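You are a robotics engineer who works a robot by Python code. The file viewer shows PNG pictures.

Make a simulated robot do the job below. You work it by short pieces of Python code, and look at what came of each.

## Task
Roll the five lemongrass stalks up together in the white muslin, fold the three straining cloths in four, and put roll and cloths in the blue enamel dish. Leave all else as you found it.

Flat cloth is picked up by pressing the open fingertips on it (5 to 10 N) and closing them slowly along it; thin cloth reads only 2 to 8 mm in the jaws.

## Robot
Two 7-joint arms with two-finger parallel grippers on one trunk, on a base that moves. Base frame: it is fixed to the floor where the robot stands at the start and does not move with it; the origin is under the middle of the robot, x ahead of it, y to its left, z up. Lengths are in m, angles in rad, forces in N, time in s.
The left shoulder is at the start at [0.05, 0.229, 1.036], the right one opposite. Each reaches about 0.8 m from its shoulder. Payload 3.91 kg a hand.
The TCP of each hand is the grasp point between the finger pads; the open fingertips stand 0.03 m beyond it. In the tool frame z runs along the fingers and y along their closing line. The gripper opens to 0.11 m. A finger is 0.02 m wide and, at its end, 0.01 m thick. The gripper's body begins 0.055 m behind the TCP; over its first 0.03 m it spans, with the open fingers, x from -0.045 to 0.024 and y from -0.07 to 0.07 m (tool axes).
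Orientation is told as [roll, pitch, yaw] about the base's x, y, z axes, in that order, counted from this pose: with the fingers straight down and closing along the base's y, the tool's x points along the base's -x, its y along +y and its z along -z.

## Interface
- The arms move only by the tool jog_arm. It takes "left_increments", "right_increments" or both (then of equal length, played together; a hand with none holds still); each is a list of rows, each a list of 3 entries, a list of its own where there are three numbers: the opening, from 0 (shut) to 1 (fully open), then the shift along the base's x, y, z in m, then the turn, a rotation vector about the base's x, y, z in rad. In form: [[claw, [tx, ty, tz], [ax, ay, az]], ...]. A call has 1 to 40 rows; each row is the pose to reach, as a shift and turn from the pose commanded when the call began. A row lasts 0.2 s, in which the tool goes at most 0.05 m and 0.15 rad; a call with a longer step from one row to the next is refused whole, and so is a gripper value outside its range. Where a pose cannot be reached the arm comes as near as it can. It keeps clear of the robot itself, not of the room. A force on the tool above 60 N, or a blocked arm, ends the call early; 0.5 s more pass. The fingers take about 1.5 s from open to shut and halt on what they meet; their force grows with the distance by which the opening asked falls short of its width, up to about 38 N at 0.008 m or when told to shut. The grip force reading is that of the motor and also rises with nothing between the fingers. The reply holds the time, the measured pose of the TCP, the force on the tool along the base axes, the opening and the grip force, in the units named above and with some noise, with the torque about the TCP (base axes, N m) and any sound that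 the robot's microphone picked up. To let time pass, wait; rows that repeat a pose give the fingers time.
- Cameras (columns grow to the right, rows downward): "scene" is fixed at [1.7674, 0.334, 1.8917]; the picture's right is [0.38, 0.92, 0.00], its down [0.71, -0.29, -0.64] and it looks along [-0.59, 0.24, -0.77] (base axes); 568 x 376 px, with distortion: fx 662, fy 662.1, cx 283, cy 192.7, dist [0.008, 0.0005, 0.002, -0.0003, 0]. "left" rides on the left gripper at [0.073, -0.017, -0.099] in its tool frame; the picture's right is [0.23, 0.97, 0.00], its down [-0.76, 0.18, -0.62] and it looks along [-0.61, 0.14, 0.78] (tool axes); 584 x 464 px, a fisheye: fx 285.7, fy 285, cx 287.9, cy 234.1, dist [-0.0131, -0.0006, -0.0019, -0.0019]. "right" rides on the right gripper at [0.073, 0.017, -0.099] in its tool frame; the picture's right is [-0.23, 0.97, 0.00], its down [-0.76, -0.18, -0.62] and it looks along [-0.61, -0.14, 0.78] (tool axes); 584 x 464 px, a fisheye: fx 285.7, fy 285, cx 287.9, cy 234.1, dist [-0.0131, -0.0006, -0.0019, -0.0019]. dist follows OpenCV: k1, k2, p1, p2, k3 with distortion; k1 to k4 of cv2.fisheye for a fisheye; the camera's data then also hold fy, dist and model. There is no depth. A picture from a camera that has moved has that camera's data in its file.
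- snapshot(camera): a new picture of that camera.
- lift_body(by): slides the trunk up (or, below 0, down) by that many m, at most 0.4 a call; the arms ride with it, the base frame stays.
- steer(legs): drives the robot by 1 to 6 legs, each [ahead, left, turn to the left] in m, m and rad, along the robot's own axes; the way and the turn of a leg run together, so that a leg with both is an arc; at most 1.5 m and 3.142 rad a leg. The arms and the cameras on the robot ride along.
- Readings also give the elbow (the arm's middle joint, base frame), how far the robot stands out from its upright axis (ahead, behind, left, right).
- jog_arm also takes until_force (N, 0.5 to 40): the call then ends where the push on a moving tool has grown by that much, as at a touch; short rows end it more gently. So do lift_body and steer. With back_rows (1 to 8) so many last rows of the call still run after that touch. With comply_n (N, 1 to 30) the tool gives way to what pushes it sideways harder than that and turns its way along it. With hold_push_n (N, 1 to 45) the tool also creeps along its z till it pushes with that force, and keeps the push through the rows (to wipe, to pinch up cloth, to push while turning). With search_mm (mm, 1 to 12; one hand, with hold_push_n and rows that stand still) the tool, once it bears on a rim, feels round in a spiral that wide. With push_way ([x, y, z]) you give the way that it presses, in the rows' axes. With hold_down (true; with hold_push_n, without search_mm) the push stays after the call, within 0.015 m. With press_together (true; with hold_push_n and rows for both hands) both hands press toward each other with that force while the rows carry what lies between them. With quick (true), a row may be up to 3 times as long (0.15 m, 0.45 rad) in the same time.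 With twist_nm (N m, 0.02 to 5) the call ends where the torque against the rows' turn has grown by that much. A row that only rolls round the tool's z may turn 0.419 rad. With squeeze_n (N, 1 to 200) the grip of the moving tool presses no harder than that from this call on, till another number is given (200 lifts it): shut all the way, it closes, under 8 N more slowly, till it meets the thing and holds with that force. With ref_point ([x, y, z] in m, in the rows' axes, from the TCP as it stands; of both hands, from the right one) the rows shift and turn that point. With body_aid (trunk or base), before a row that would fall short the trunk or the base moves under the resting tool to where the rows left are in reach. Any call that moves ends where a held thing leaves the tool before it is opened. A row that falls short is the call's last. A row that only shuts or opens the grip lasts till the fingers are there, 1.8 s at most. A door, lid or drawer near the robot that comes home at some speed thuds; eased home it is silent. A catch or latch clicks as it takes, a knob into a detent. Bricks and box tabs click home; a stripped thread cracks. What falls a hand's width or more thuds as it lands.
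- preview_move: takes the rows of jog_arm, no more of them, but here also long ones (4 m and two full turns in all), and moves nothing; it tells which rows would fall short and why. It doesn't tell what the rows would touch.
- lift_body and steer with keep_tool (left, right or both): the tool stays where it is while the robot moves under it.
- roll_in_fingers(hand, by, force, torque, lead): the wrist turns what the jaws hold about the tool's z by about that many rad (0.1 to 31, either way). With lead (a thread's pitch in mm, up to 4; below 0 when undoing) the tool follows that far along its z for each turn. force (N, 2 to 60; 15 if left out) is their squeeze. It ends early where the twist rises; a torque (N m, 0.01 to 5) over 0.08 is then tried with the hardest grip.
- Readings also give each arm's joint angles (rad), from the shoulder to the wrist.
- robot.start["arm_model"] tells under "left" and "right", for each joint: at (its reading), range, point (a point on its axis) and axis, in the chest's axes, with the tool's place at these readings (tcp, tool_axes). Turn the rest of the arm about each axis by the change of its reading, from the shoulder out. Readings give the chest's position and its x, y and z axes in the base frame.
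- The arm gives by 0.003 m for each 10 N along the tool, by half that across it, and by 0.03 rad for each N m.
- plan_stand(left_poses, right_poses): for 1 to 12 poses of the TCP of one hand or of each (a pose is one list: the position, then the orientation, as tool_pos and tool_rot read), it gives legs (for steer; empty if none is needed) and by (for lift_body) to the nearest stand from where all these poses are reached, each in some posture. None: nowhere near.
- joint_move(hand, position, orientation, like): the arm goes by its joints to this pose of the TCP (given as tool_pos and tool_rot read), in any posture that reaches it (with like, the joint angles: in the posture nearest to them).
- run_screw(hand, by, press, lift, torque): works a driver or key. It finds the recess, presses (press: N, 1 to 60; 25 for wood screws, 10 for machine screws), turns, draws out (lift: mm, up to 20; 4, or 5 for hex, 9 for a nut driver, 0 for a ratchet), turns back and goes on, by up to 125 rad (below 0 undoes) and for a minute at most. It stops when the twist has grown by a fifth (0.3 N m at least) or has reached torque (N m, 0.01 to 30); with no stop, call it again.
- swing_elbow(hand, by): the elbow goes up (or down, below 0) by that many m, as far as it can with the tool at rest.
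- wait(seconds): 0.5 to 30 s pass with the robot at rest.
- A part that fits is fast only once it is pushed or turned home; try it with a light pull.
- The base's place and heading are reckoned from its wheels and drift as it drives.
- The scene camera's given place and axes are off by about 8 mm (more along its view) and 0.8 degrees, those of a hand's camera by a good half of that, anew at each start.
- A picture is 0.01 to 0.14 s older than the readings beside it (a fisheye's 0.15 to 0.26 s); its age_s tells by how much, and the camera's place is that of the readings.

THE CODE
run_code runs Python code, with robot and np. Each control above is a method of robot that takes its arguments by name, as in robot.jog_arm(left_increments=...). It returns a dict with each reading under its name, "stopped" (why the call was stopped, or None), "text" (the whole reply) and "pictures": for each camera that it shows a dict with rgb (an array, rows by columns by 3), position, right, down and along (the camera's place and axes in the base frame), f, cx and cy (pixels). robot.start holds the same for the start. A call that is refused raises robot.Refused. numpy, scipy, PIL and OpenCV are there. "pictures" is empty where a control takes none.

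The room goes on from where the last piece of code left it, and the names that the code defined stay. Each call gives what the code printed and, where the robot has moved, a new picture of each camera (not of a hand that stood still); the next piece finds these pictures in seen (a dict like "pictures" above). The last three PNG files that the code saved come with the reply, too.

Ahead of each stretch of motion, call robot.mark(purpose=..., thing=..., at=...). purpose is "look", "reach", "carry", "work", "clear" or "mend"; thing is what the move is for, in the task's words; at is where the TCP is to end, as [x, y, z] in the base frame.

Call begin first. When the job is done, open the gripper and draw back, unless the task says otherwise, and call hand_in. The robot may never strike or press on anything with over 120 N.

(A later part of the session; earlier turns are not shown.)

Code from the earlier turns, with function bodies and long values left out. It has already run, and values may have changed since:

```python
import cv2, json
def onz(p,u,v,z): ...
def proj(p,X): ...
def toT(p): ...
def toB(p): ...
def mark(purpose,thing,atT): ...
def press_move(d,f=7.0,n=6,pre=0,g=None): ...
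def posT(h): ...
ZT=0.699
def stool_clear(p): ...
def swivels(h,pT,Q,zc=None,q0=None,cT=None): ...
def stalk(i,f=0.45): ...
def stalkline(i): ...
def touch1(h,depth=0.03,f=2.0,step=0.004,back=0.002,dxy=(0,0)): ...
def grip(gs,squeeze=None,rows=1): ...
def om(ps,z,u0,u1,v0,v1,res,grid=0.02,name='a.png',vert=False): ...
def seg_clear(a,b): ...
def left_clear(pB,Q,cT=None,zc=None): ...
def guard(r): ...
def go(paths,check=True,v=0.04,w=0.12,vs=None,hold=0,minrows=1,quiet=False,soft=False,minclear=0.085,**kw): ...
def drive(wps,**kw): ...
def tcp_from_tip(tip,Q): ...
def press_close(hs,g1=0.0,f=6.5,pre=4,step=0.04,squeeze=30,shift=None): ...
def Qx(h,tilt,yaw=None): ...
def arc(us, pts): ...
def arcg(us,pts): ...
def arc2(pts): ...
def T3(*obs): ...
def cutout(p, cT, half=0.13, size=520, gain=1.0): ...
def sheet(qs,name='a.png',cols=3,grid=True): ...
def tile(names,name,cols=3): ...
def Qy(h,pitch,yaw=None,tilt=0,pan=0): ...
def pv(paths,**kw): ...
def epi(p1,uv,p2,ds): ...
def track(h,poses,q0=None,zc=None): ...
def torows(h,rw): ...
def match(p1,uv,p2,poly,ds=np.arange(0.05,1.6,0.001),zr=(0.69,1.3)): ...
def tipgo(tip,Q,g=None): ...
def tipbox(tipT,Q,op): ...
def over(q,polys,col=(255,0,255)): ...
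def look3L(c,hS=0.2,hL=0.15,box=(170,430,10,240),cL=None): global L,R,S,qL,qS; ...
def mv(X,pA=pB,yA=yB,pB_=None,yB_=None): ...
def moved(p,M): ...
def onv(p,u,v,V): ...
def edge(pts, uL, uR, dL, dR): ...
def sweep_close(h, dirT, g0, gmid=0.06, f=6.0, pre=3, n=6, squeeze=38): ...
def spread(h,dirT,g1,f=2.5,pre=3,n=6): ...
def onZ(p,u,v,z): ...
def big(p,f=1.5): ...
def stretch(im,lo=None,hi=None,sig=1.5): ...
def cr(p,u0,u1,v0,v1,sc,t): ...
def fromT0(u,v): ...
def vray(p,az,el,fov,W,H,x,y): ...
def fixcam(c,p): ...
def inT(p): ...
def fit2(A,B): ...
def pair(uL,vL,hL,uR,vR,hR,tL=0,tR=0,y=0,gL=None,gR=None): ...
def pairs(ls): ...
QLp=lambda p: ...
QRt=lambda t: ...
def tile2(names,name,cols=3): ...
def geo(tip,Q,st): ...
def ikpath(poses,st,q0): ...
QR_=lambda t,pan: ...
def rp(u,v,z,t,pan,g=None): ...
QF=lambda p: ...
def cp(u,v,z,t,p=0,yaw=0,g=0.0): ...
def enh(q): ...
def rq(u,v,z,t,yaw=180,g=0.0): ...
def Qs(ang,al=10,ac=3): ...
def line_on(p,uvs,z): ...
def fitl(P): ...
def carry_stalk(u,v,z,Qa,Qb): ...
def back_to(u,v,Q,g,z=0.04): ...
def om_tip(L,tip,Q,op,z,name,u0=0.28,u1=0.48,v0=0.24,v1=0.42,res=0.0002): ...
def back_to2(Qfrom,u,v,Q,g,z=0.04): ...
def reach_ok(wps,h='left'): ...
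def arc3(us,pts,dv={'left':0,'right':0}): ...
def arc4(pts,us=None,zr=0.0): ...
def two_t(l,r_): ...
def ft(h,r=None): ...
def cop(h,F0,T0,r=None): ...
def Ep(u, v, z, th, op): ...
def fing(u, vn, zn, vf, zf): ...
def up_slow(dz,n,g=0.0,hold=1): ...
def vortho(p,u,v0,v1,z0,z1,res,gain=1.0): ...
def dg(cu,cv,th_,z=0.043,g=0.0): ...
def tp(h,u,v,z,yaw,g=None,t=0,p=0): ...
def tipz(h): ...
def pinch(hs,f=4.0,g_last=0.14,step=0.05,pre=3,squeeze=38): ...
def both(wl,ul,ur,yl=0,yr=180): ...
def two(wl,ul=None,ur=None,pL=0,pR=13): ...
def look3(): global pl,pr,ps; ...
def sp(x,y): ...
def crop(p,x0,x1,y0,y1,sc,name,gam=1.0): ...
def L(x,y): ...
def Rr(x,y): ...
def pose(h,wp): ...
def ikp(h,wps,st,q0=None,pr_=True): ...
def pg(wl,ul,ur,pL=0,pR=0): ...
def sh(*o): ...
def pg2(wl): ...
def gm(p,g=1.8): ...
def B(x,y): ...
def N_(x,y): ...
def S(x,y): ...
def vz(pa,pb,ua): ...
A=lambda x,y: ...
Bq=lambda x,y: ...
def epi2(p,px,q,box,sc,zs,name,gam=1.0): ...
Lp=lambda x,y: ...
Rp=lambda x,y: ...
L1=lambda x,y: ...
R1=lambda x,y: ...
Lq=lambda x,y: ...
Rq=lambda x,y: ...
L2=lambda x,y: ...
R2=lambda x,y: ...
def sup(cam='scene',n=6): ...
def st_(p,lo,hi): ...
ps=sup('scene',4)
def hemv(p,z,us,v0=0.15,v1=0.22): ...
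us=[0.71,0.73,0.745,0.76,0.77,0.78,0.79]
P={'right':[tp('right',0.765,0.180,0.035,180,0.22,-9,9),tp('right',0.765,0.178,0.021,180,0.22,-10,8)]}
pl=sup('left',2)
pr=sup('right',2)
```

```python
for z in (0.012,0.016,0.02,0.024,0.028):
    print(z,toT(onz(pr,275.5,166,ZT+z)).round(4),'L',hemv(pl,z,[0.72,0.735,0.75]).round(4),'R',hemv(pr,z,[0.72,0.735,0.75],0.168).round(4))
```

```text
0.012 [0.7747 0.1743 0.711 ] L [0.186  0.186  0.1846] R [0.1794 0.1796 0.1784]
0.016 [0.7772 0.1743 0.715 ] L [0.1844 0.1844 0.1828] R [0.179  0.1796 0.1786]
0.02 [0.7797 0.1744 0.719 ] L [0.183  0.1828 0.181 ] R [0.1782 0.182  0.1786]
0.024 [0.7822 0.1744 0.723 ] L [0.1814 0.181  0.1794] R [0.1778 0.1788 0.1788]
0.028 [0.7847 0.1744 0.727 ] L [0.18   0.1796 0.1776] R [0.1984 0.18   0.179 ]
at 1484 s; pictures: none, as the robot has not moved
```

```python
r=go({'right':[tp('right',0.765,0.176,0.0183,180,0.22,-10,6)]},v=0.002,soft=True,quiet=True)
pr=sup('right',2); crop(gm(pr,1.2),185,385,90,270,5,'b.png')
r=go({'right':[tp('right',0.765,0.1725,0.0183,180,0.14,-10,6)]},v=0.0012,soft=True,quiet=True,squeeze_n=38)
r=go({'right':[tp('right',0.765,0.168,0.019,180,0.0,-10,6)]},v=0.01,soft=True,hold=1)
pl=sup('left',2); pr=sup('right',2)
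crop(gm(pr,1.2),185,385,90,270,5,'a.png')
crop(gm(pl,1.5),350,520,50,200,6,'c.png')
```

```text
t=1487.2 stopped=None
  right [0.7677 0.1733 0.7476] [ 10.3  -6.  179.1] F [1.1, 0.2, 0.0] open 0.0 gf 27.3
  # stops so far: 2
  elbows [ 0.4193 -0.1117  0.963 ] [ 0.9224 -0.0506  1.021 ]
at 1487 s; pictures: scene, right, b.png, a.png, c.png
```

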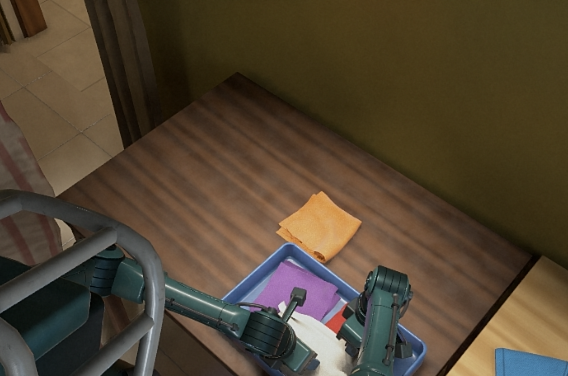

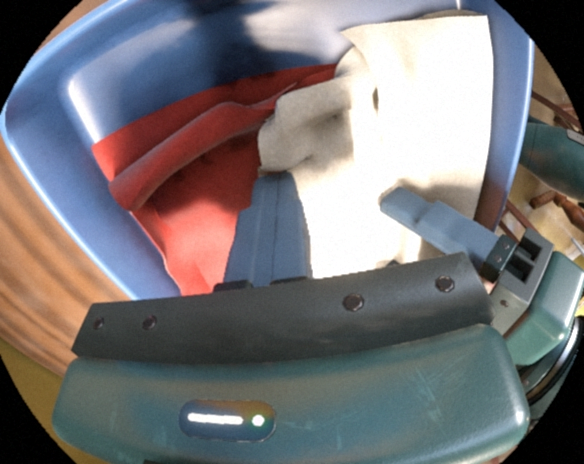

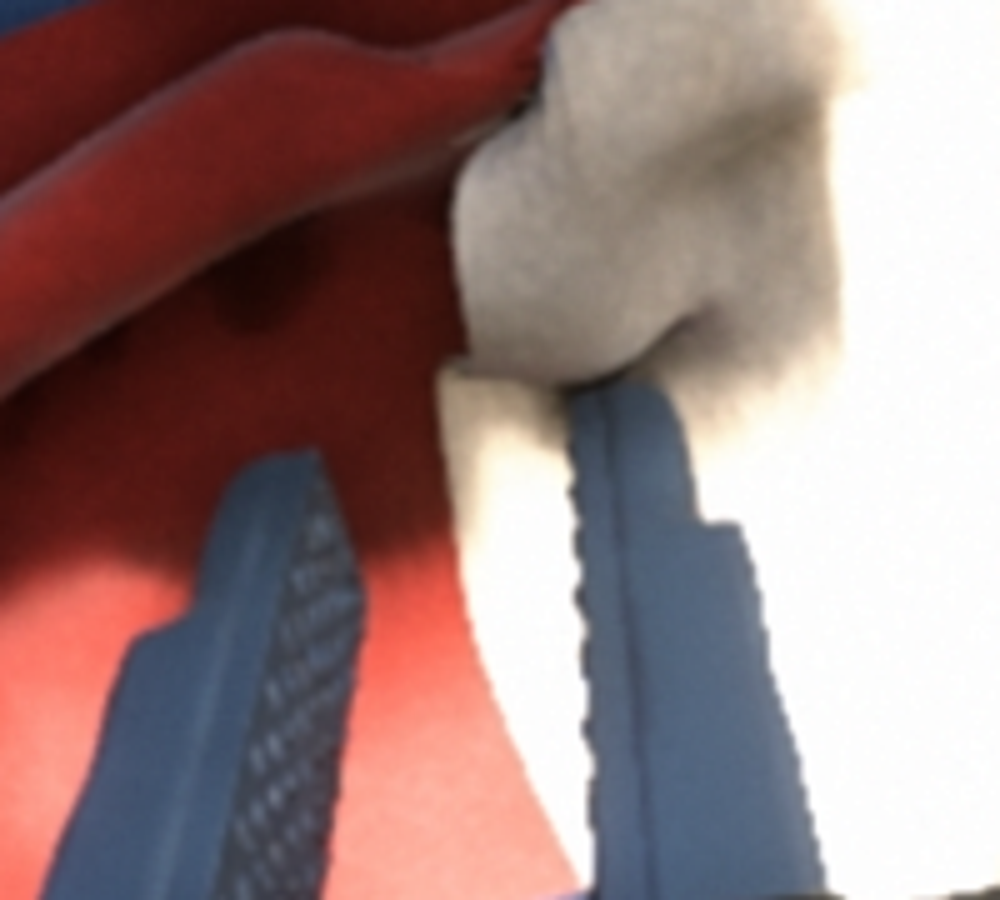

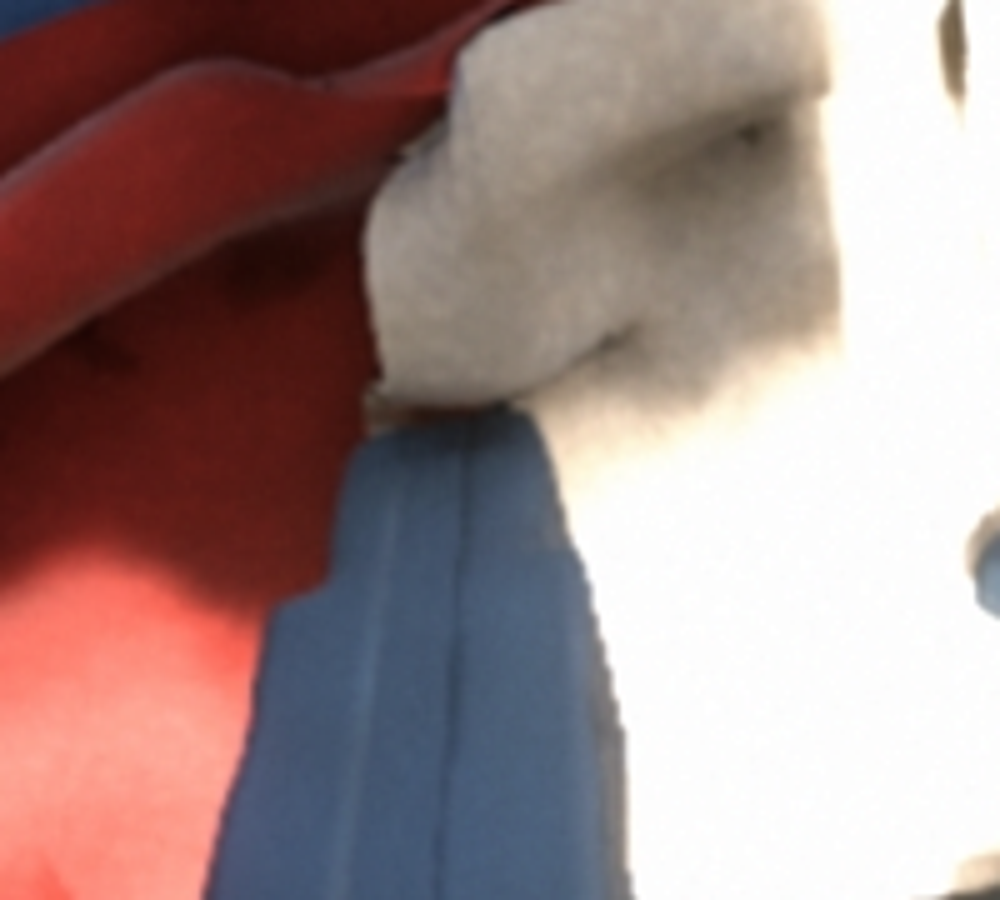

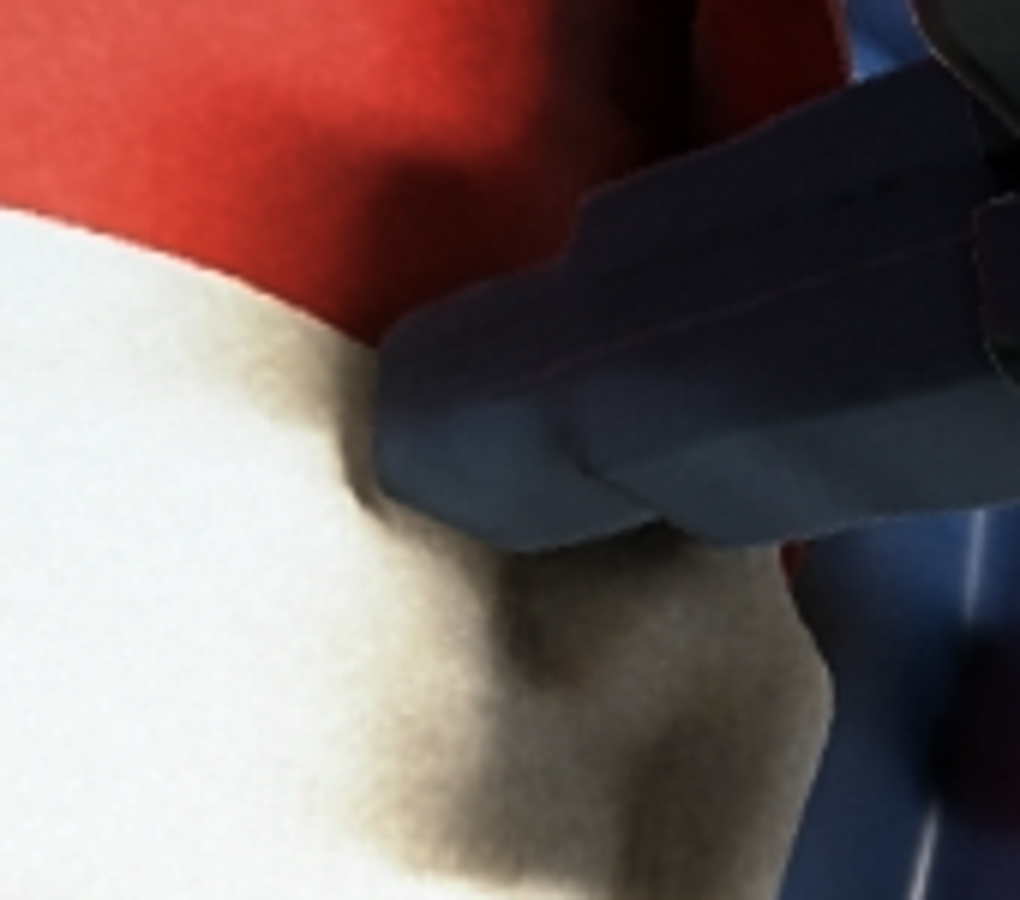

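```python
mark('mend','white muslin',[0.76,0.165,ZT+0.044])
P={'right':[tp('right',0.763,0.171,0.023,180,0.15,-10,5),tp('right',0.757,0.173,0.021,180,0.26,-10,4)]}
pv(P,v=0.003)
r=go(P,v=0.003,soft=True,quiet=True,squeeze_n=200)
r=go({'right':[tp('right',0.757,0.173,0.014,180,0.26,-10,4)]},v=0.002,soft=True,until_force=1.2)
print(tipz('right'))
pl=sup('left',2); pr=sup('right',2)
crop(gm(pr,1.0),185,385,90,270,5,'a.png')
crop(gm(pl,1.2),350,520,50,200,6,'c.png')
```

```text
6 rows; clear None | every row is in reach
t=1490.4 stopped=None
  right [0.7593 0.1761 0.7439] [  9.6  -4.  179.5] F [1.0, 0.3, 0.6] open 0.0291 gf 0.1
  # stops so far: 2
  elbows [ 0.4194 -0.1117  0.964 ] [ 0.8864 -0.0493  1.044 ]
0.014872848894019075
at 1490 s; pictures: scene, right, a.png, c.png
```

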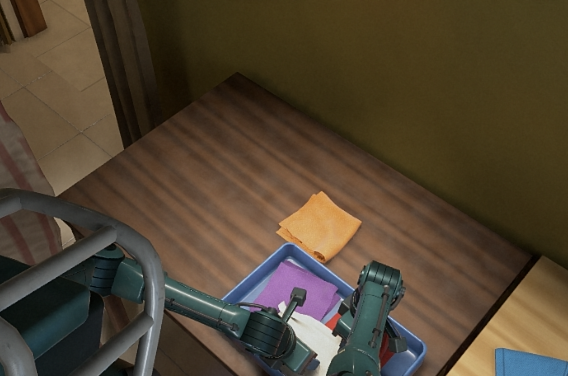

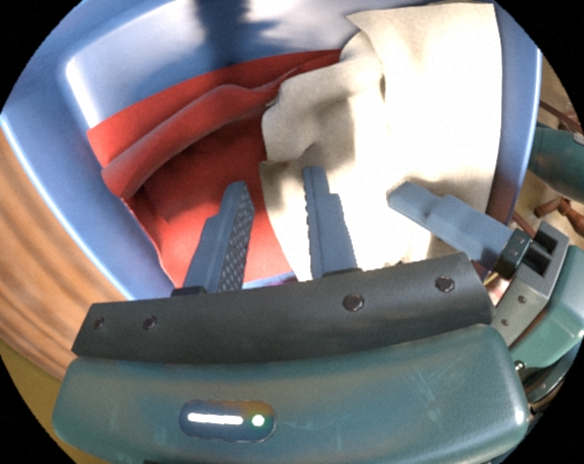

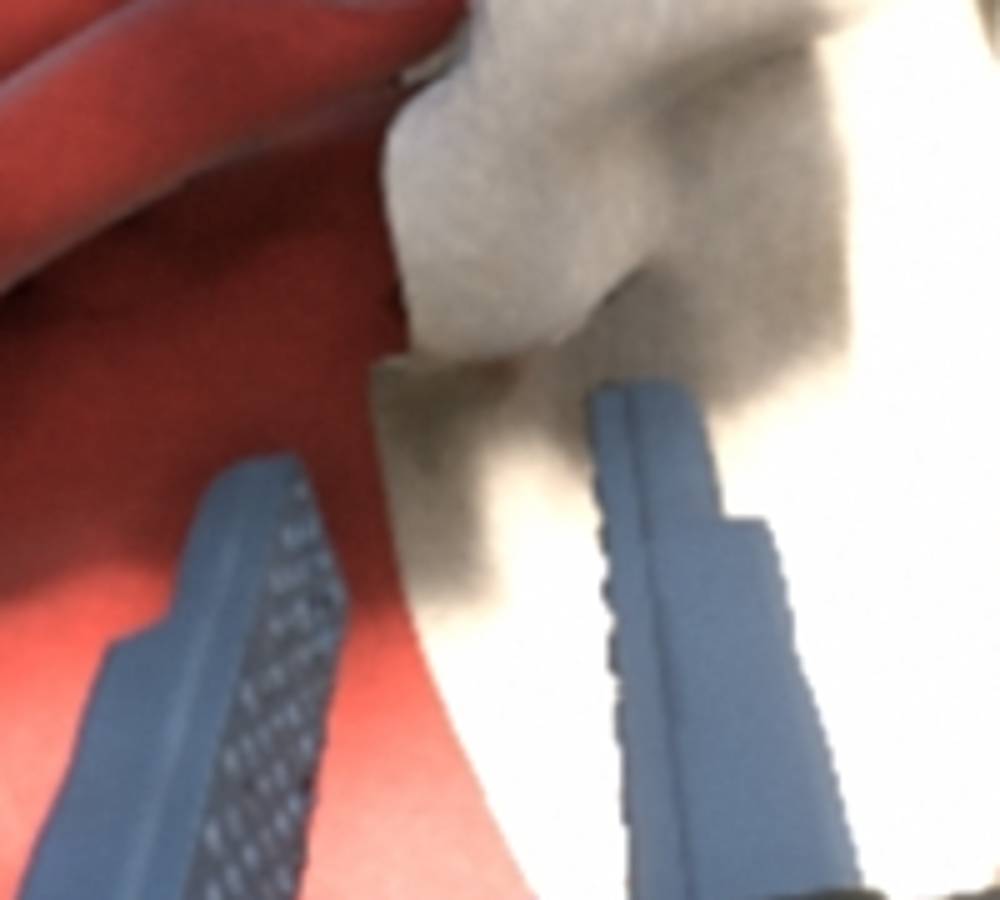

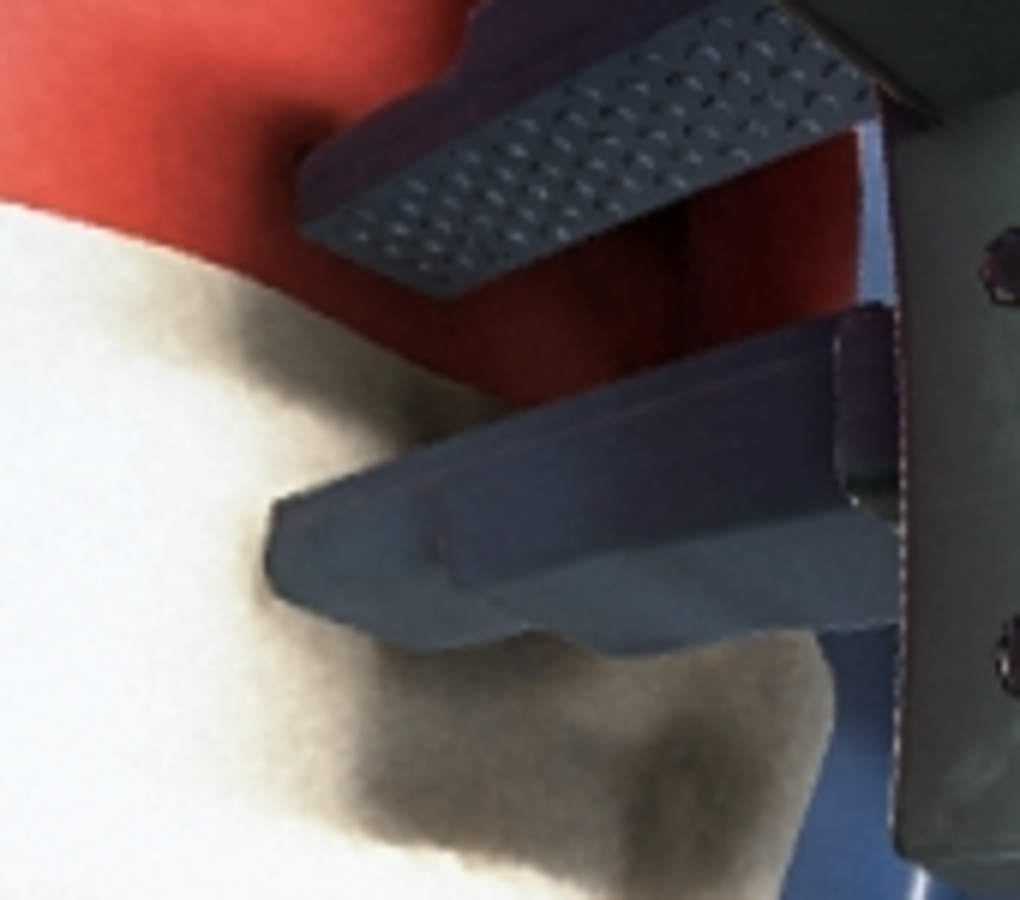

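```python
r=go({'right':[tp('right',0.757,0.166,0.0128,180,0.14,-10,4)]},v=0.0015,soft=True,squeeze_n=38)
pl=sup('left',2); pr=sup('right',2)
crop(gm(pr,1.0),185,385,90,270,5,'a.png')
crop(gm(pl,1.2),350,520,50,200,6,'c.png')
```

```text
t=1491.7 stopped=None
  right [0.7589 0.1722 0.7418] [ 10.   -4.  179.1] F [1.4, 0.4, 2.2] open 0.0143 gf 0.1
  # stops so far: 2
  elbows [ 0.4194 -0.1117  0.964 ] [ 0.8959 -0.0513  1.0348]
at 1492 s; pictures: scene, right, a.png, c.png
```

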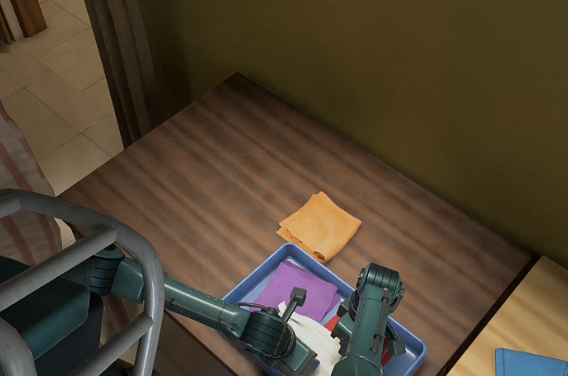

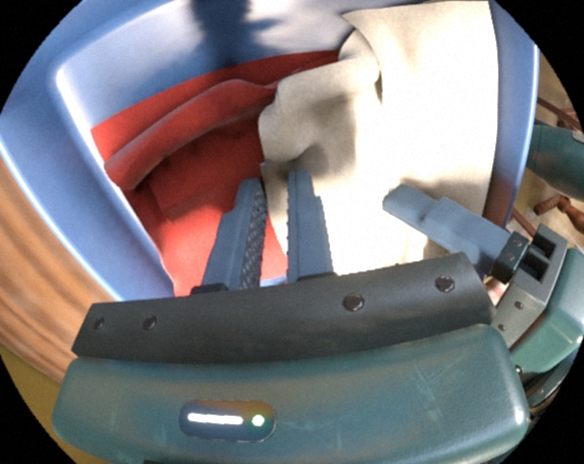

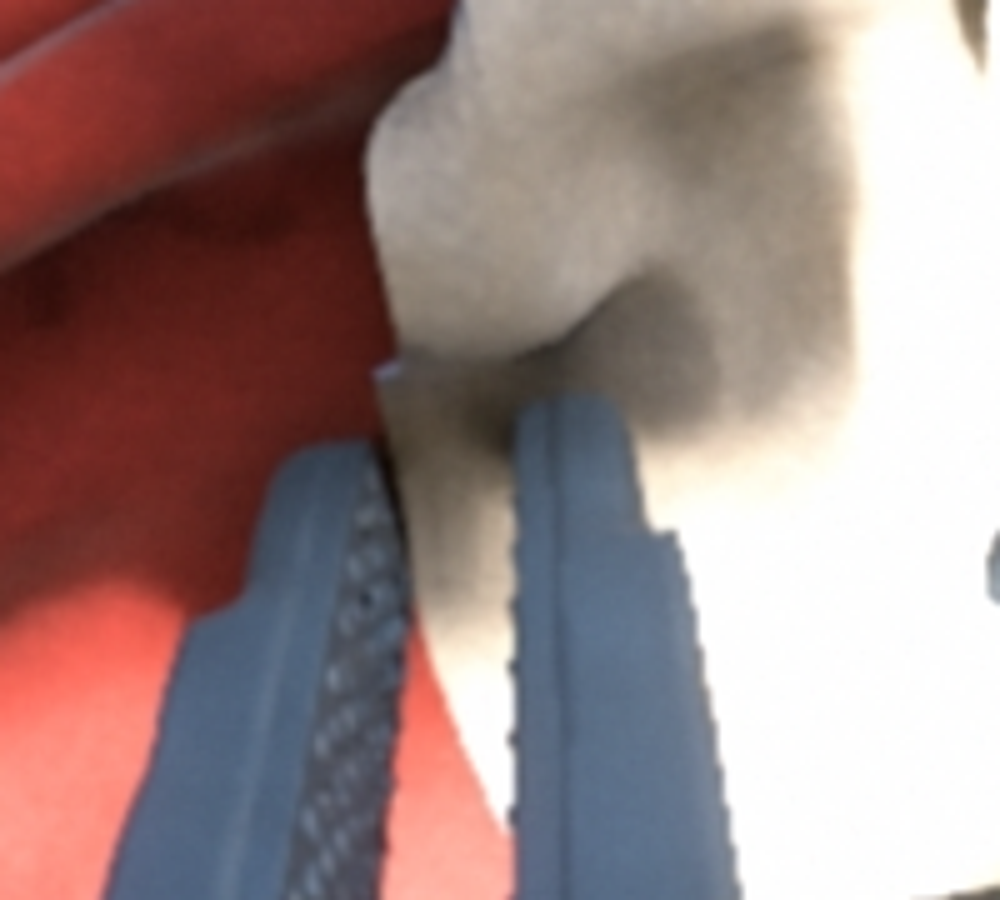

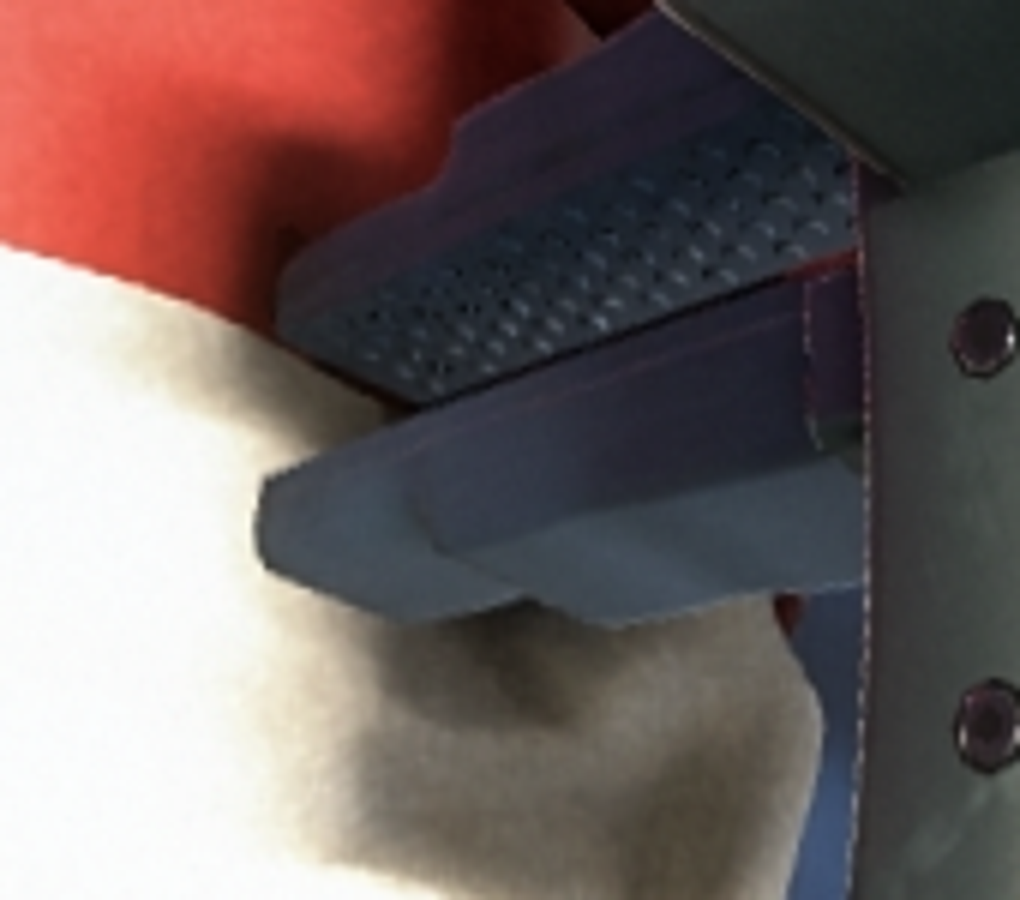

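```python
r=go({'right':[tp('right',0.757,0.168,0.0128,180,0.0,-10,4)]},v=0.01,soft=True,hold=1,squeeze_n=38)
pl=sup('left',2); pr=sup('right',2)
crop(gm(pr,0.8),185,385,90,270,5,'a.png')
crop(gm(pl,1.0),350,520,50,200,6,'c.png')
```

```text
t=1492.7 stopped=None
  right [0.7602 0.1716 0.7408] [  9.9  -3.9 179.1] F [0.5, 0.3, 0.9] open 0.0 gf 29.4
  # stops so far: 2
  elbows [ 0.4194 -0.1117  0.964 ] [ 0.8998 -0.0515  1.032 ]
at 1493 s; pictures: scene, right, a.png, c.png
```

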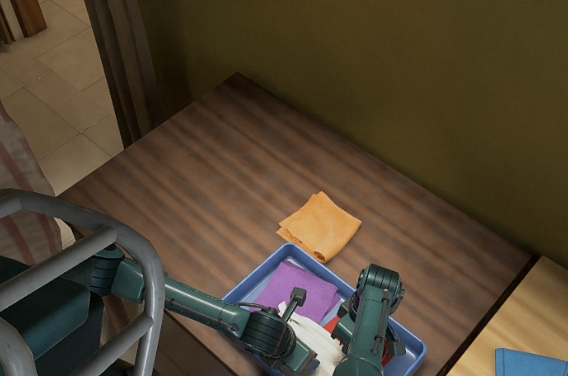

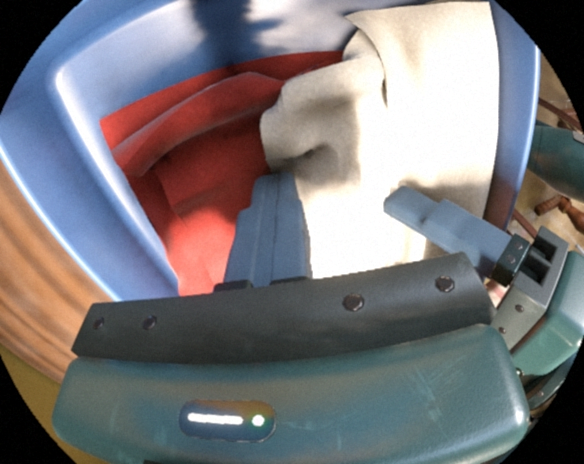

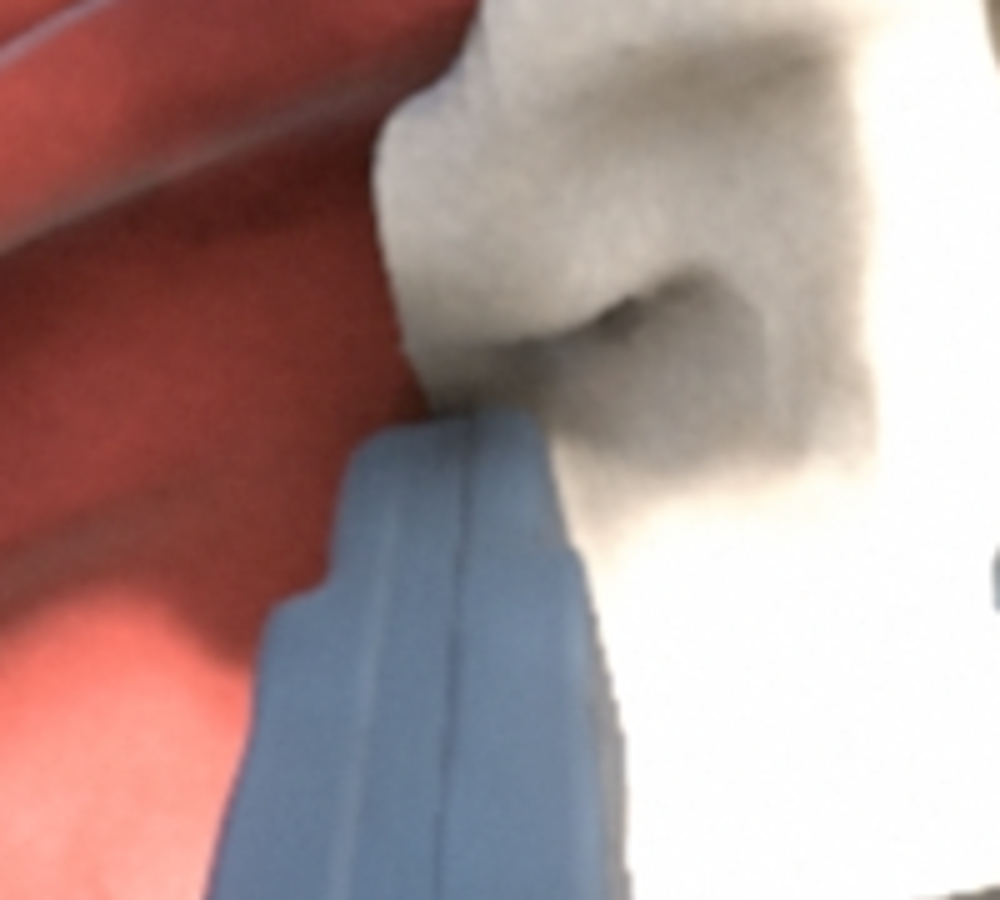

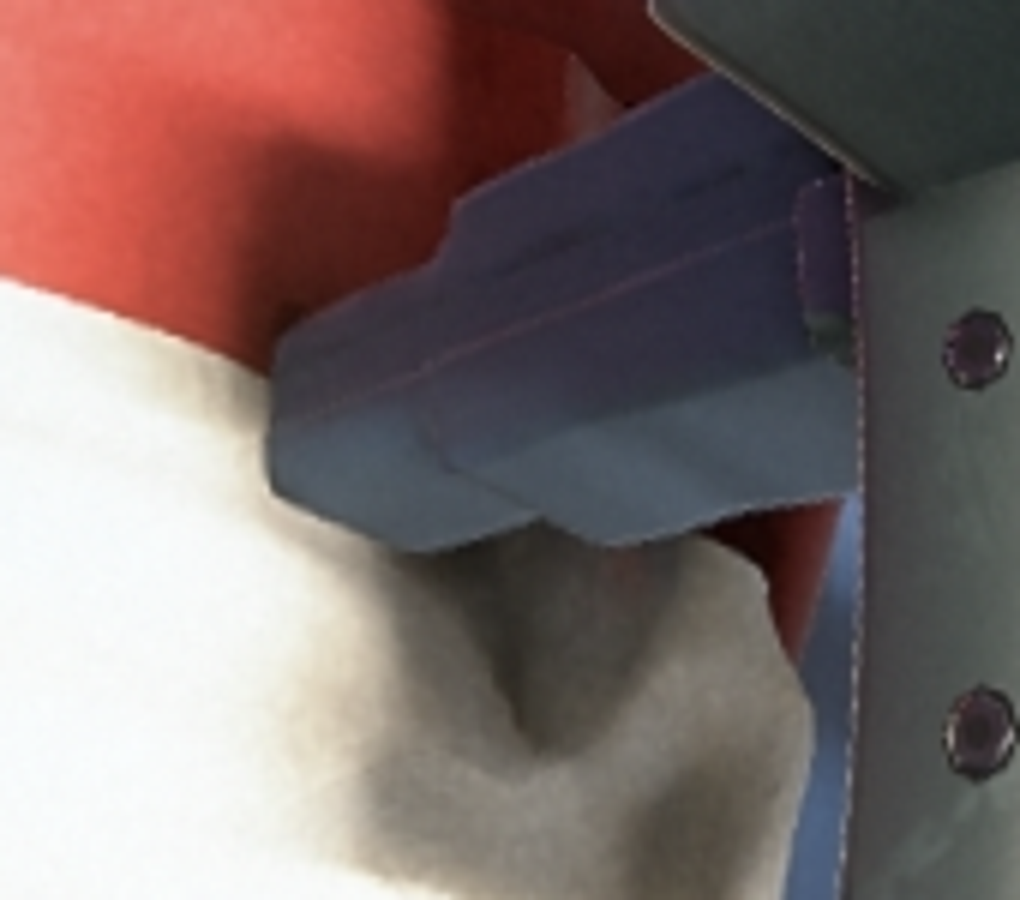

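```python
pl=sup('left',4); pr=sup('right',4)
crop(st_(pl,120,255),85,515,40,300,3,'a.png')
crop(st_(pr,100,255),235,525,0,290,4,'b.png')
```

```text
at 1493 s; pictures: a.png, b.png
```

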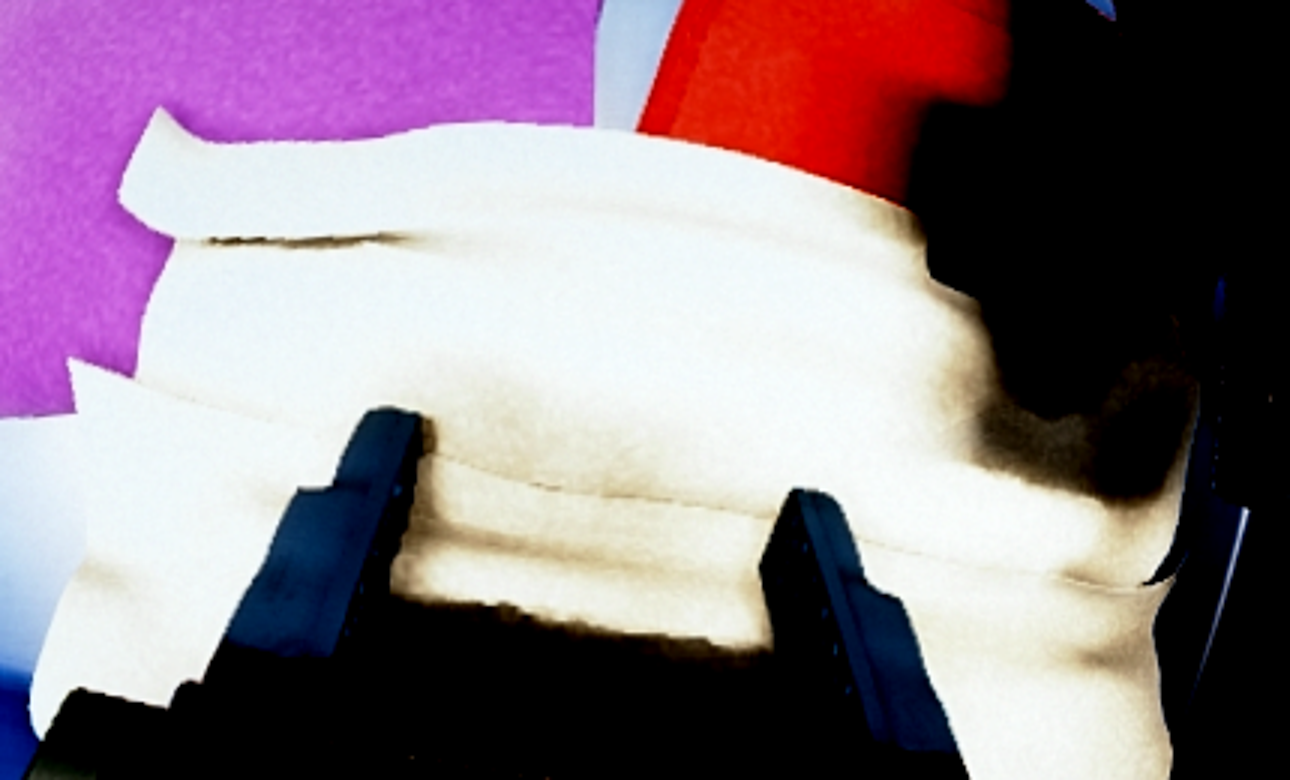

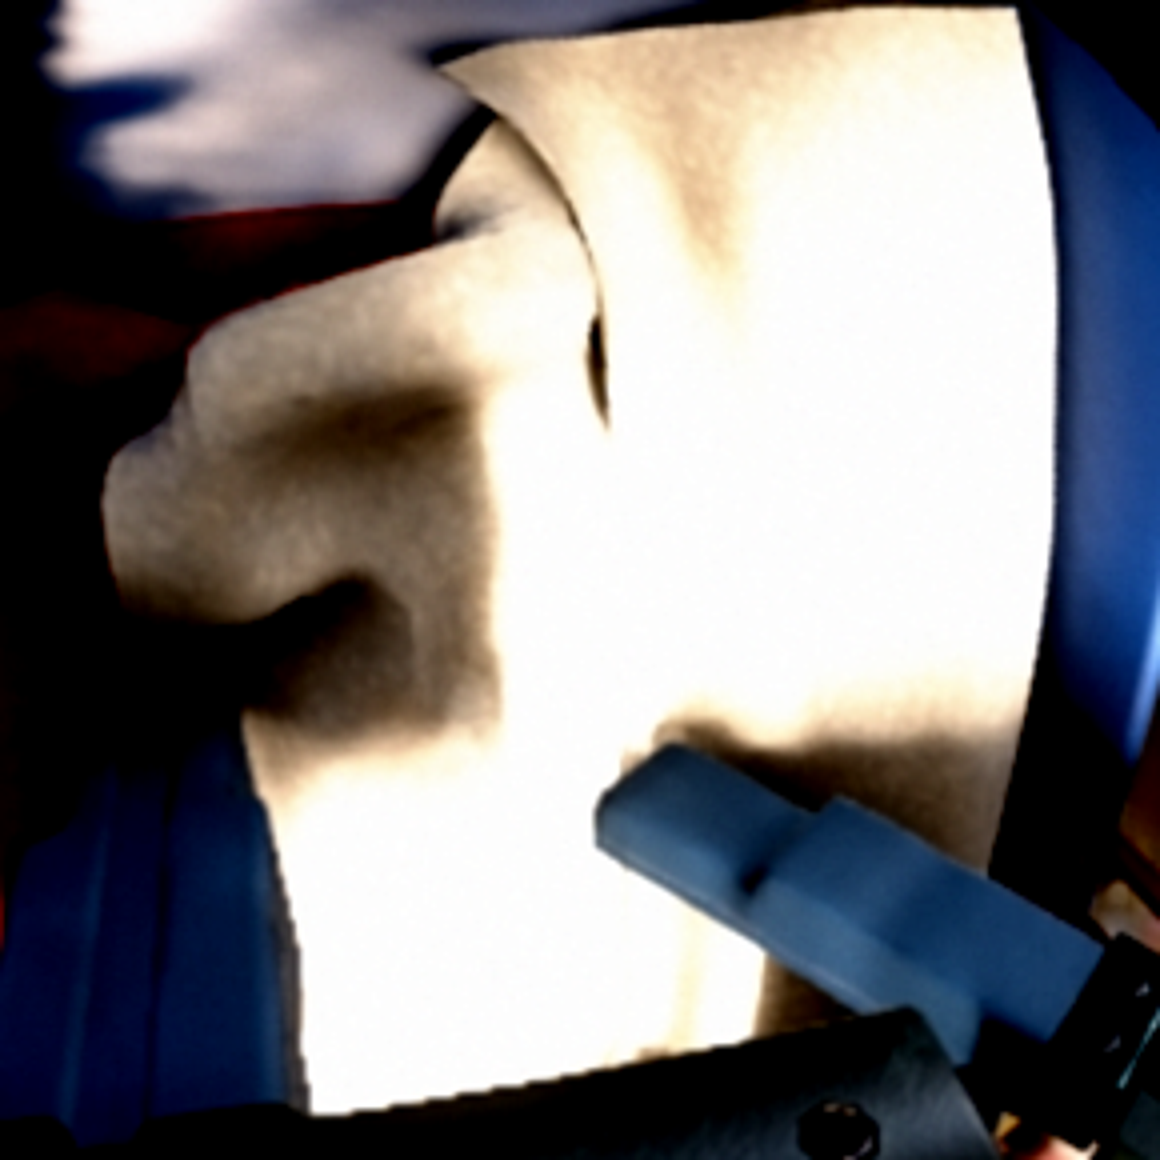

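```python
mark('mend','white muslin',[0.757,0.162,ZT+0.044])
P={'right':[tp('right',0.76,0.172,0.032,190,0.1,-10,4),tp('right',0.775,0.185,0.05,230,0.25,-8,4),tp('right',0.76,0.165,0.04,268,0.3,-7,0),tp('right',0.757,0.159,0.026,270,0.3,-6,0)]}
pv(P,v=0.012)
```

```text
16 rows; clear None | every row is in reach
at 1493 s; pictures: scene
```

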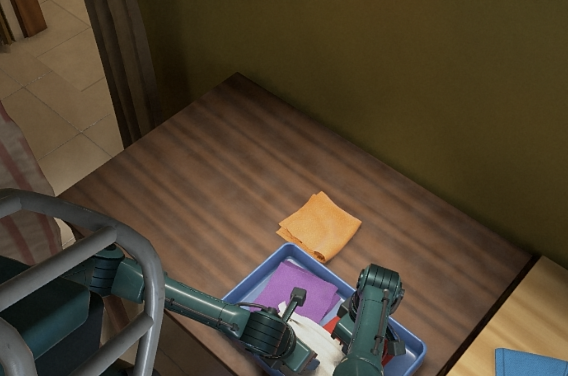

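```python
r=go(P,v=0.012,squeeze_n=200,quiet=True)
r=touch1('right',depth=0.016,f=2.0,step=0.003,back=0)
print(tipz('right'))
pl=sup('left',2); pr=sup('right',2)
crop(gm(pr,1.3),135,435,70,290,4,'a.png')
crop(gm(pl,1.2),330,520,50,220,6,'c.png')
```

```text
t=1498.7 stopped=stopped in row 6 (right hand): the force on the tool changed by as much as was asked; the commanded pose now lies on the row's line, as far along as the tool got
  right [0.7563 0.1632 0.7406] [  0.3  -6.1 -89.8] F [1.0, 0.0, 1.9] open 0.0319 gf 0.0
  # stops so far: 2
  # stopped in row 6 (right hand): the force on the tool changed by as much as was asked; the commanded pose now lies on the row's line, as far along as the tool got
0.011572848894019105
at 1503 s; pictures: scene, right, a.png, c.png
```

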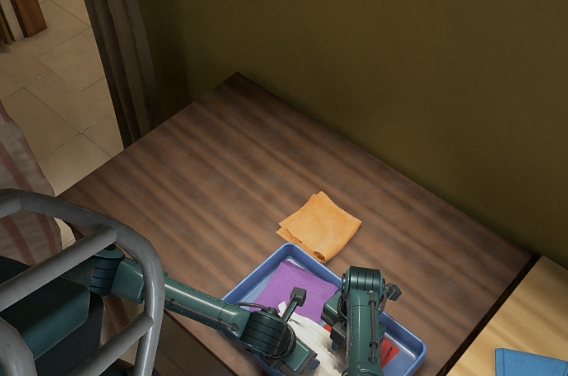

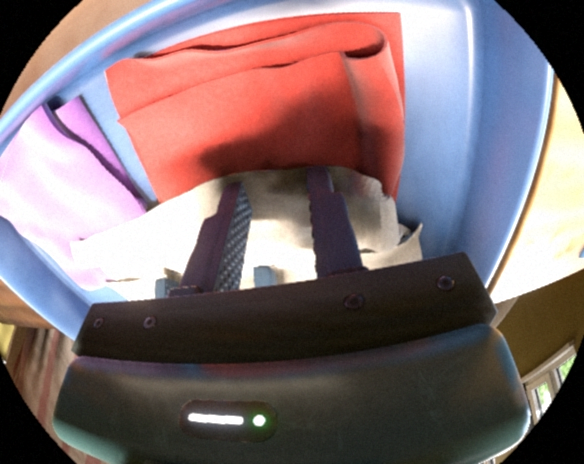

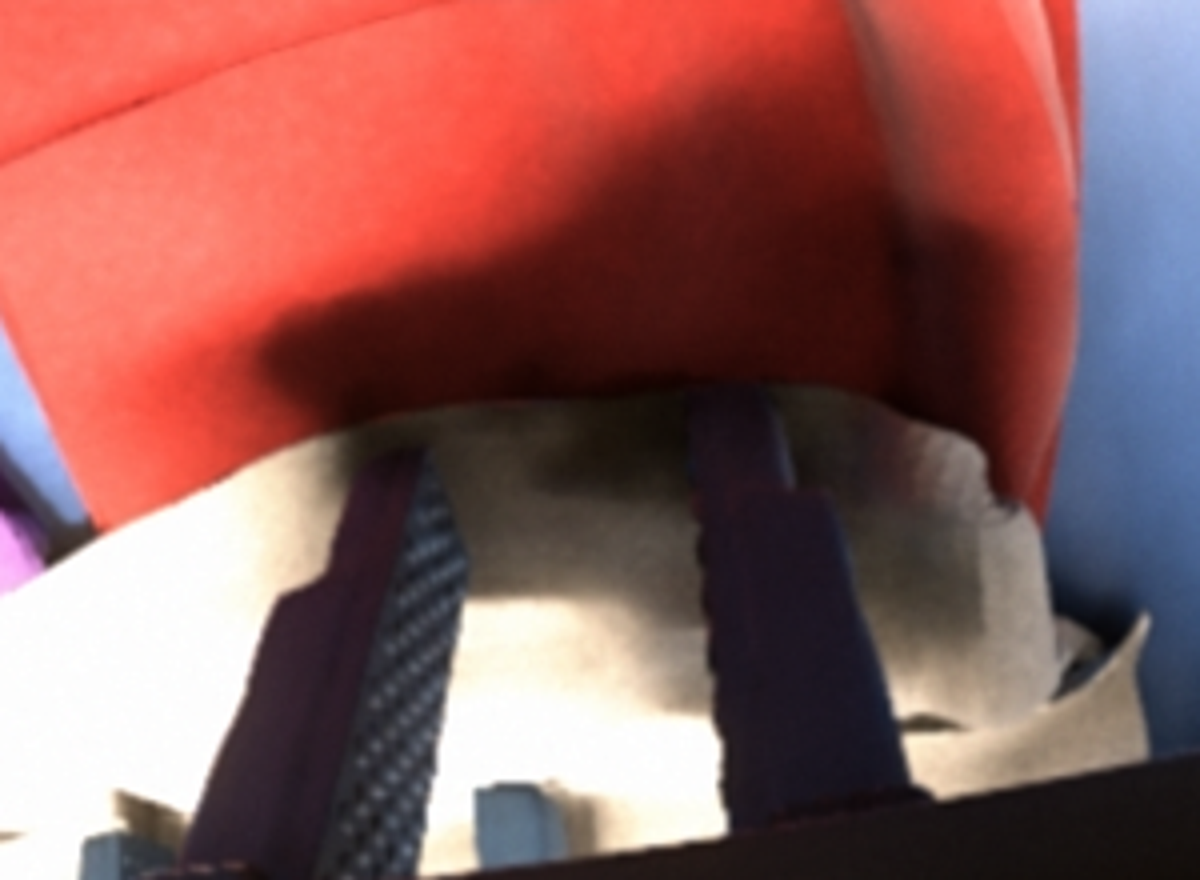

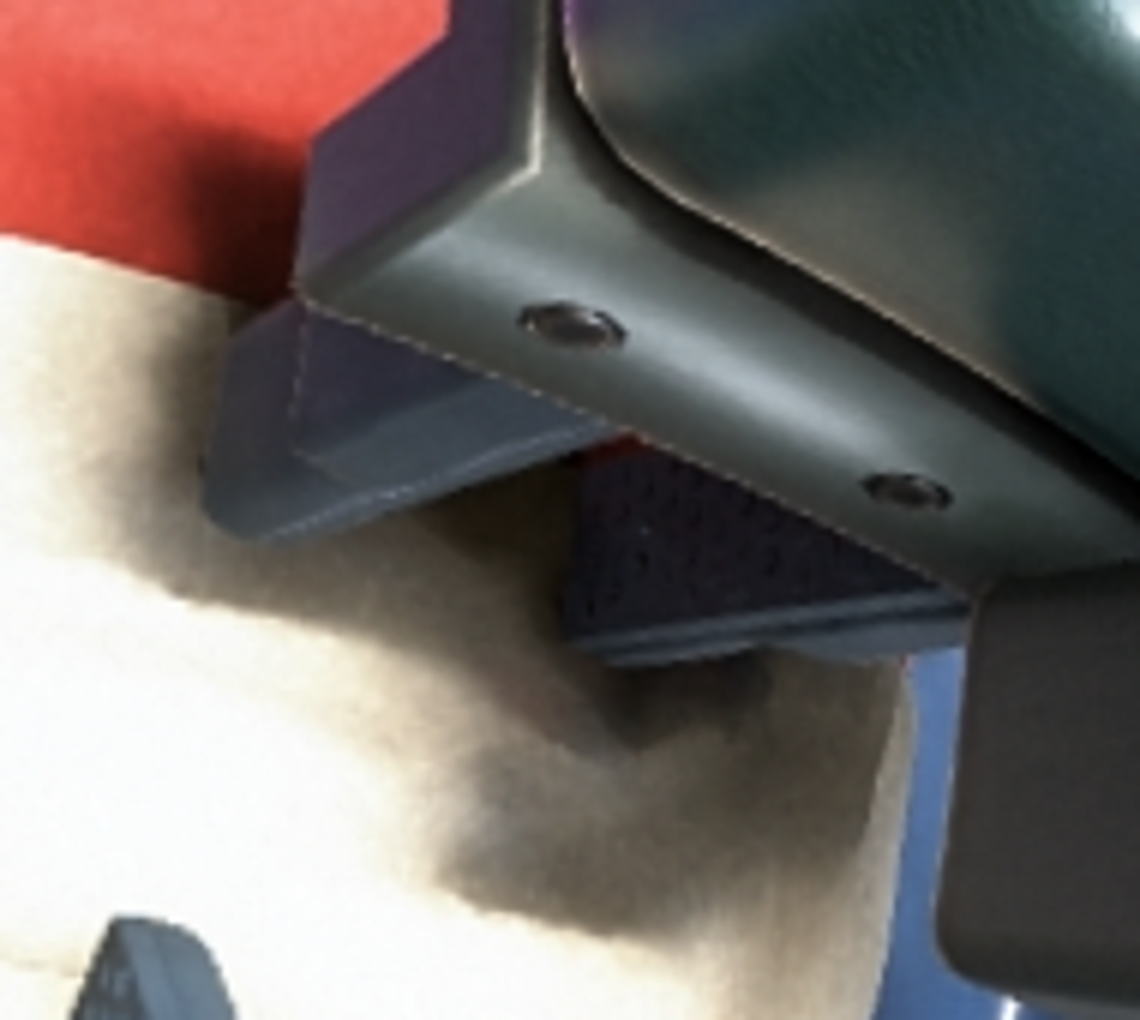

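```python
r=press_move({'right':(-0.002,0)},f=3.0,n=5,pre=1,g=0.14)
pr=sup('right',2)
crop(gm(pr,0.6),185,385,110,260,6,'a.png')
```

```text
t=1509.5 stopped=None
  right [0.7545 0.1628 0.7403] [  0.2  -5.8 -89.8] F [0.9, 0.6, 2.9] open 0.0146 gf 0.6
  # stops so far: 2
at 1512 s; pictures: scene, right, a.png
```

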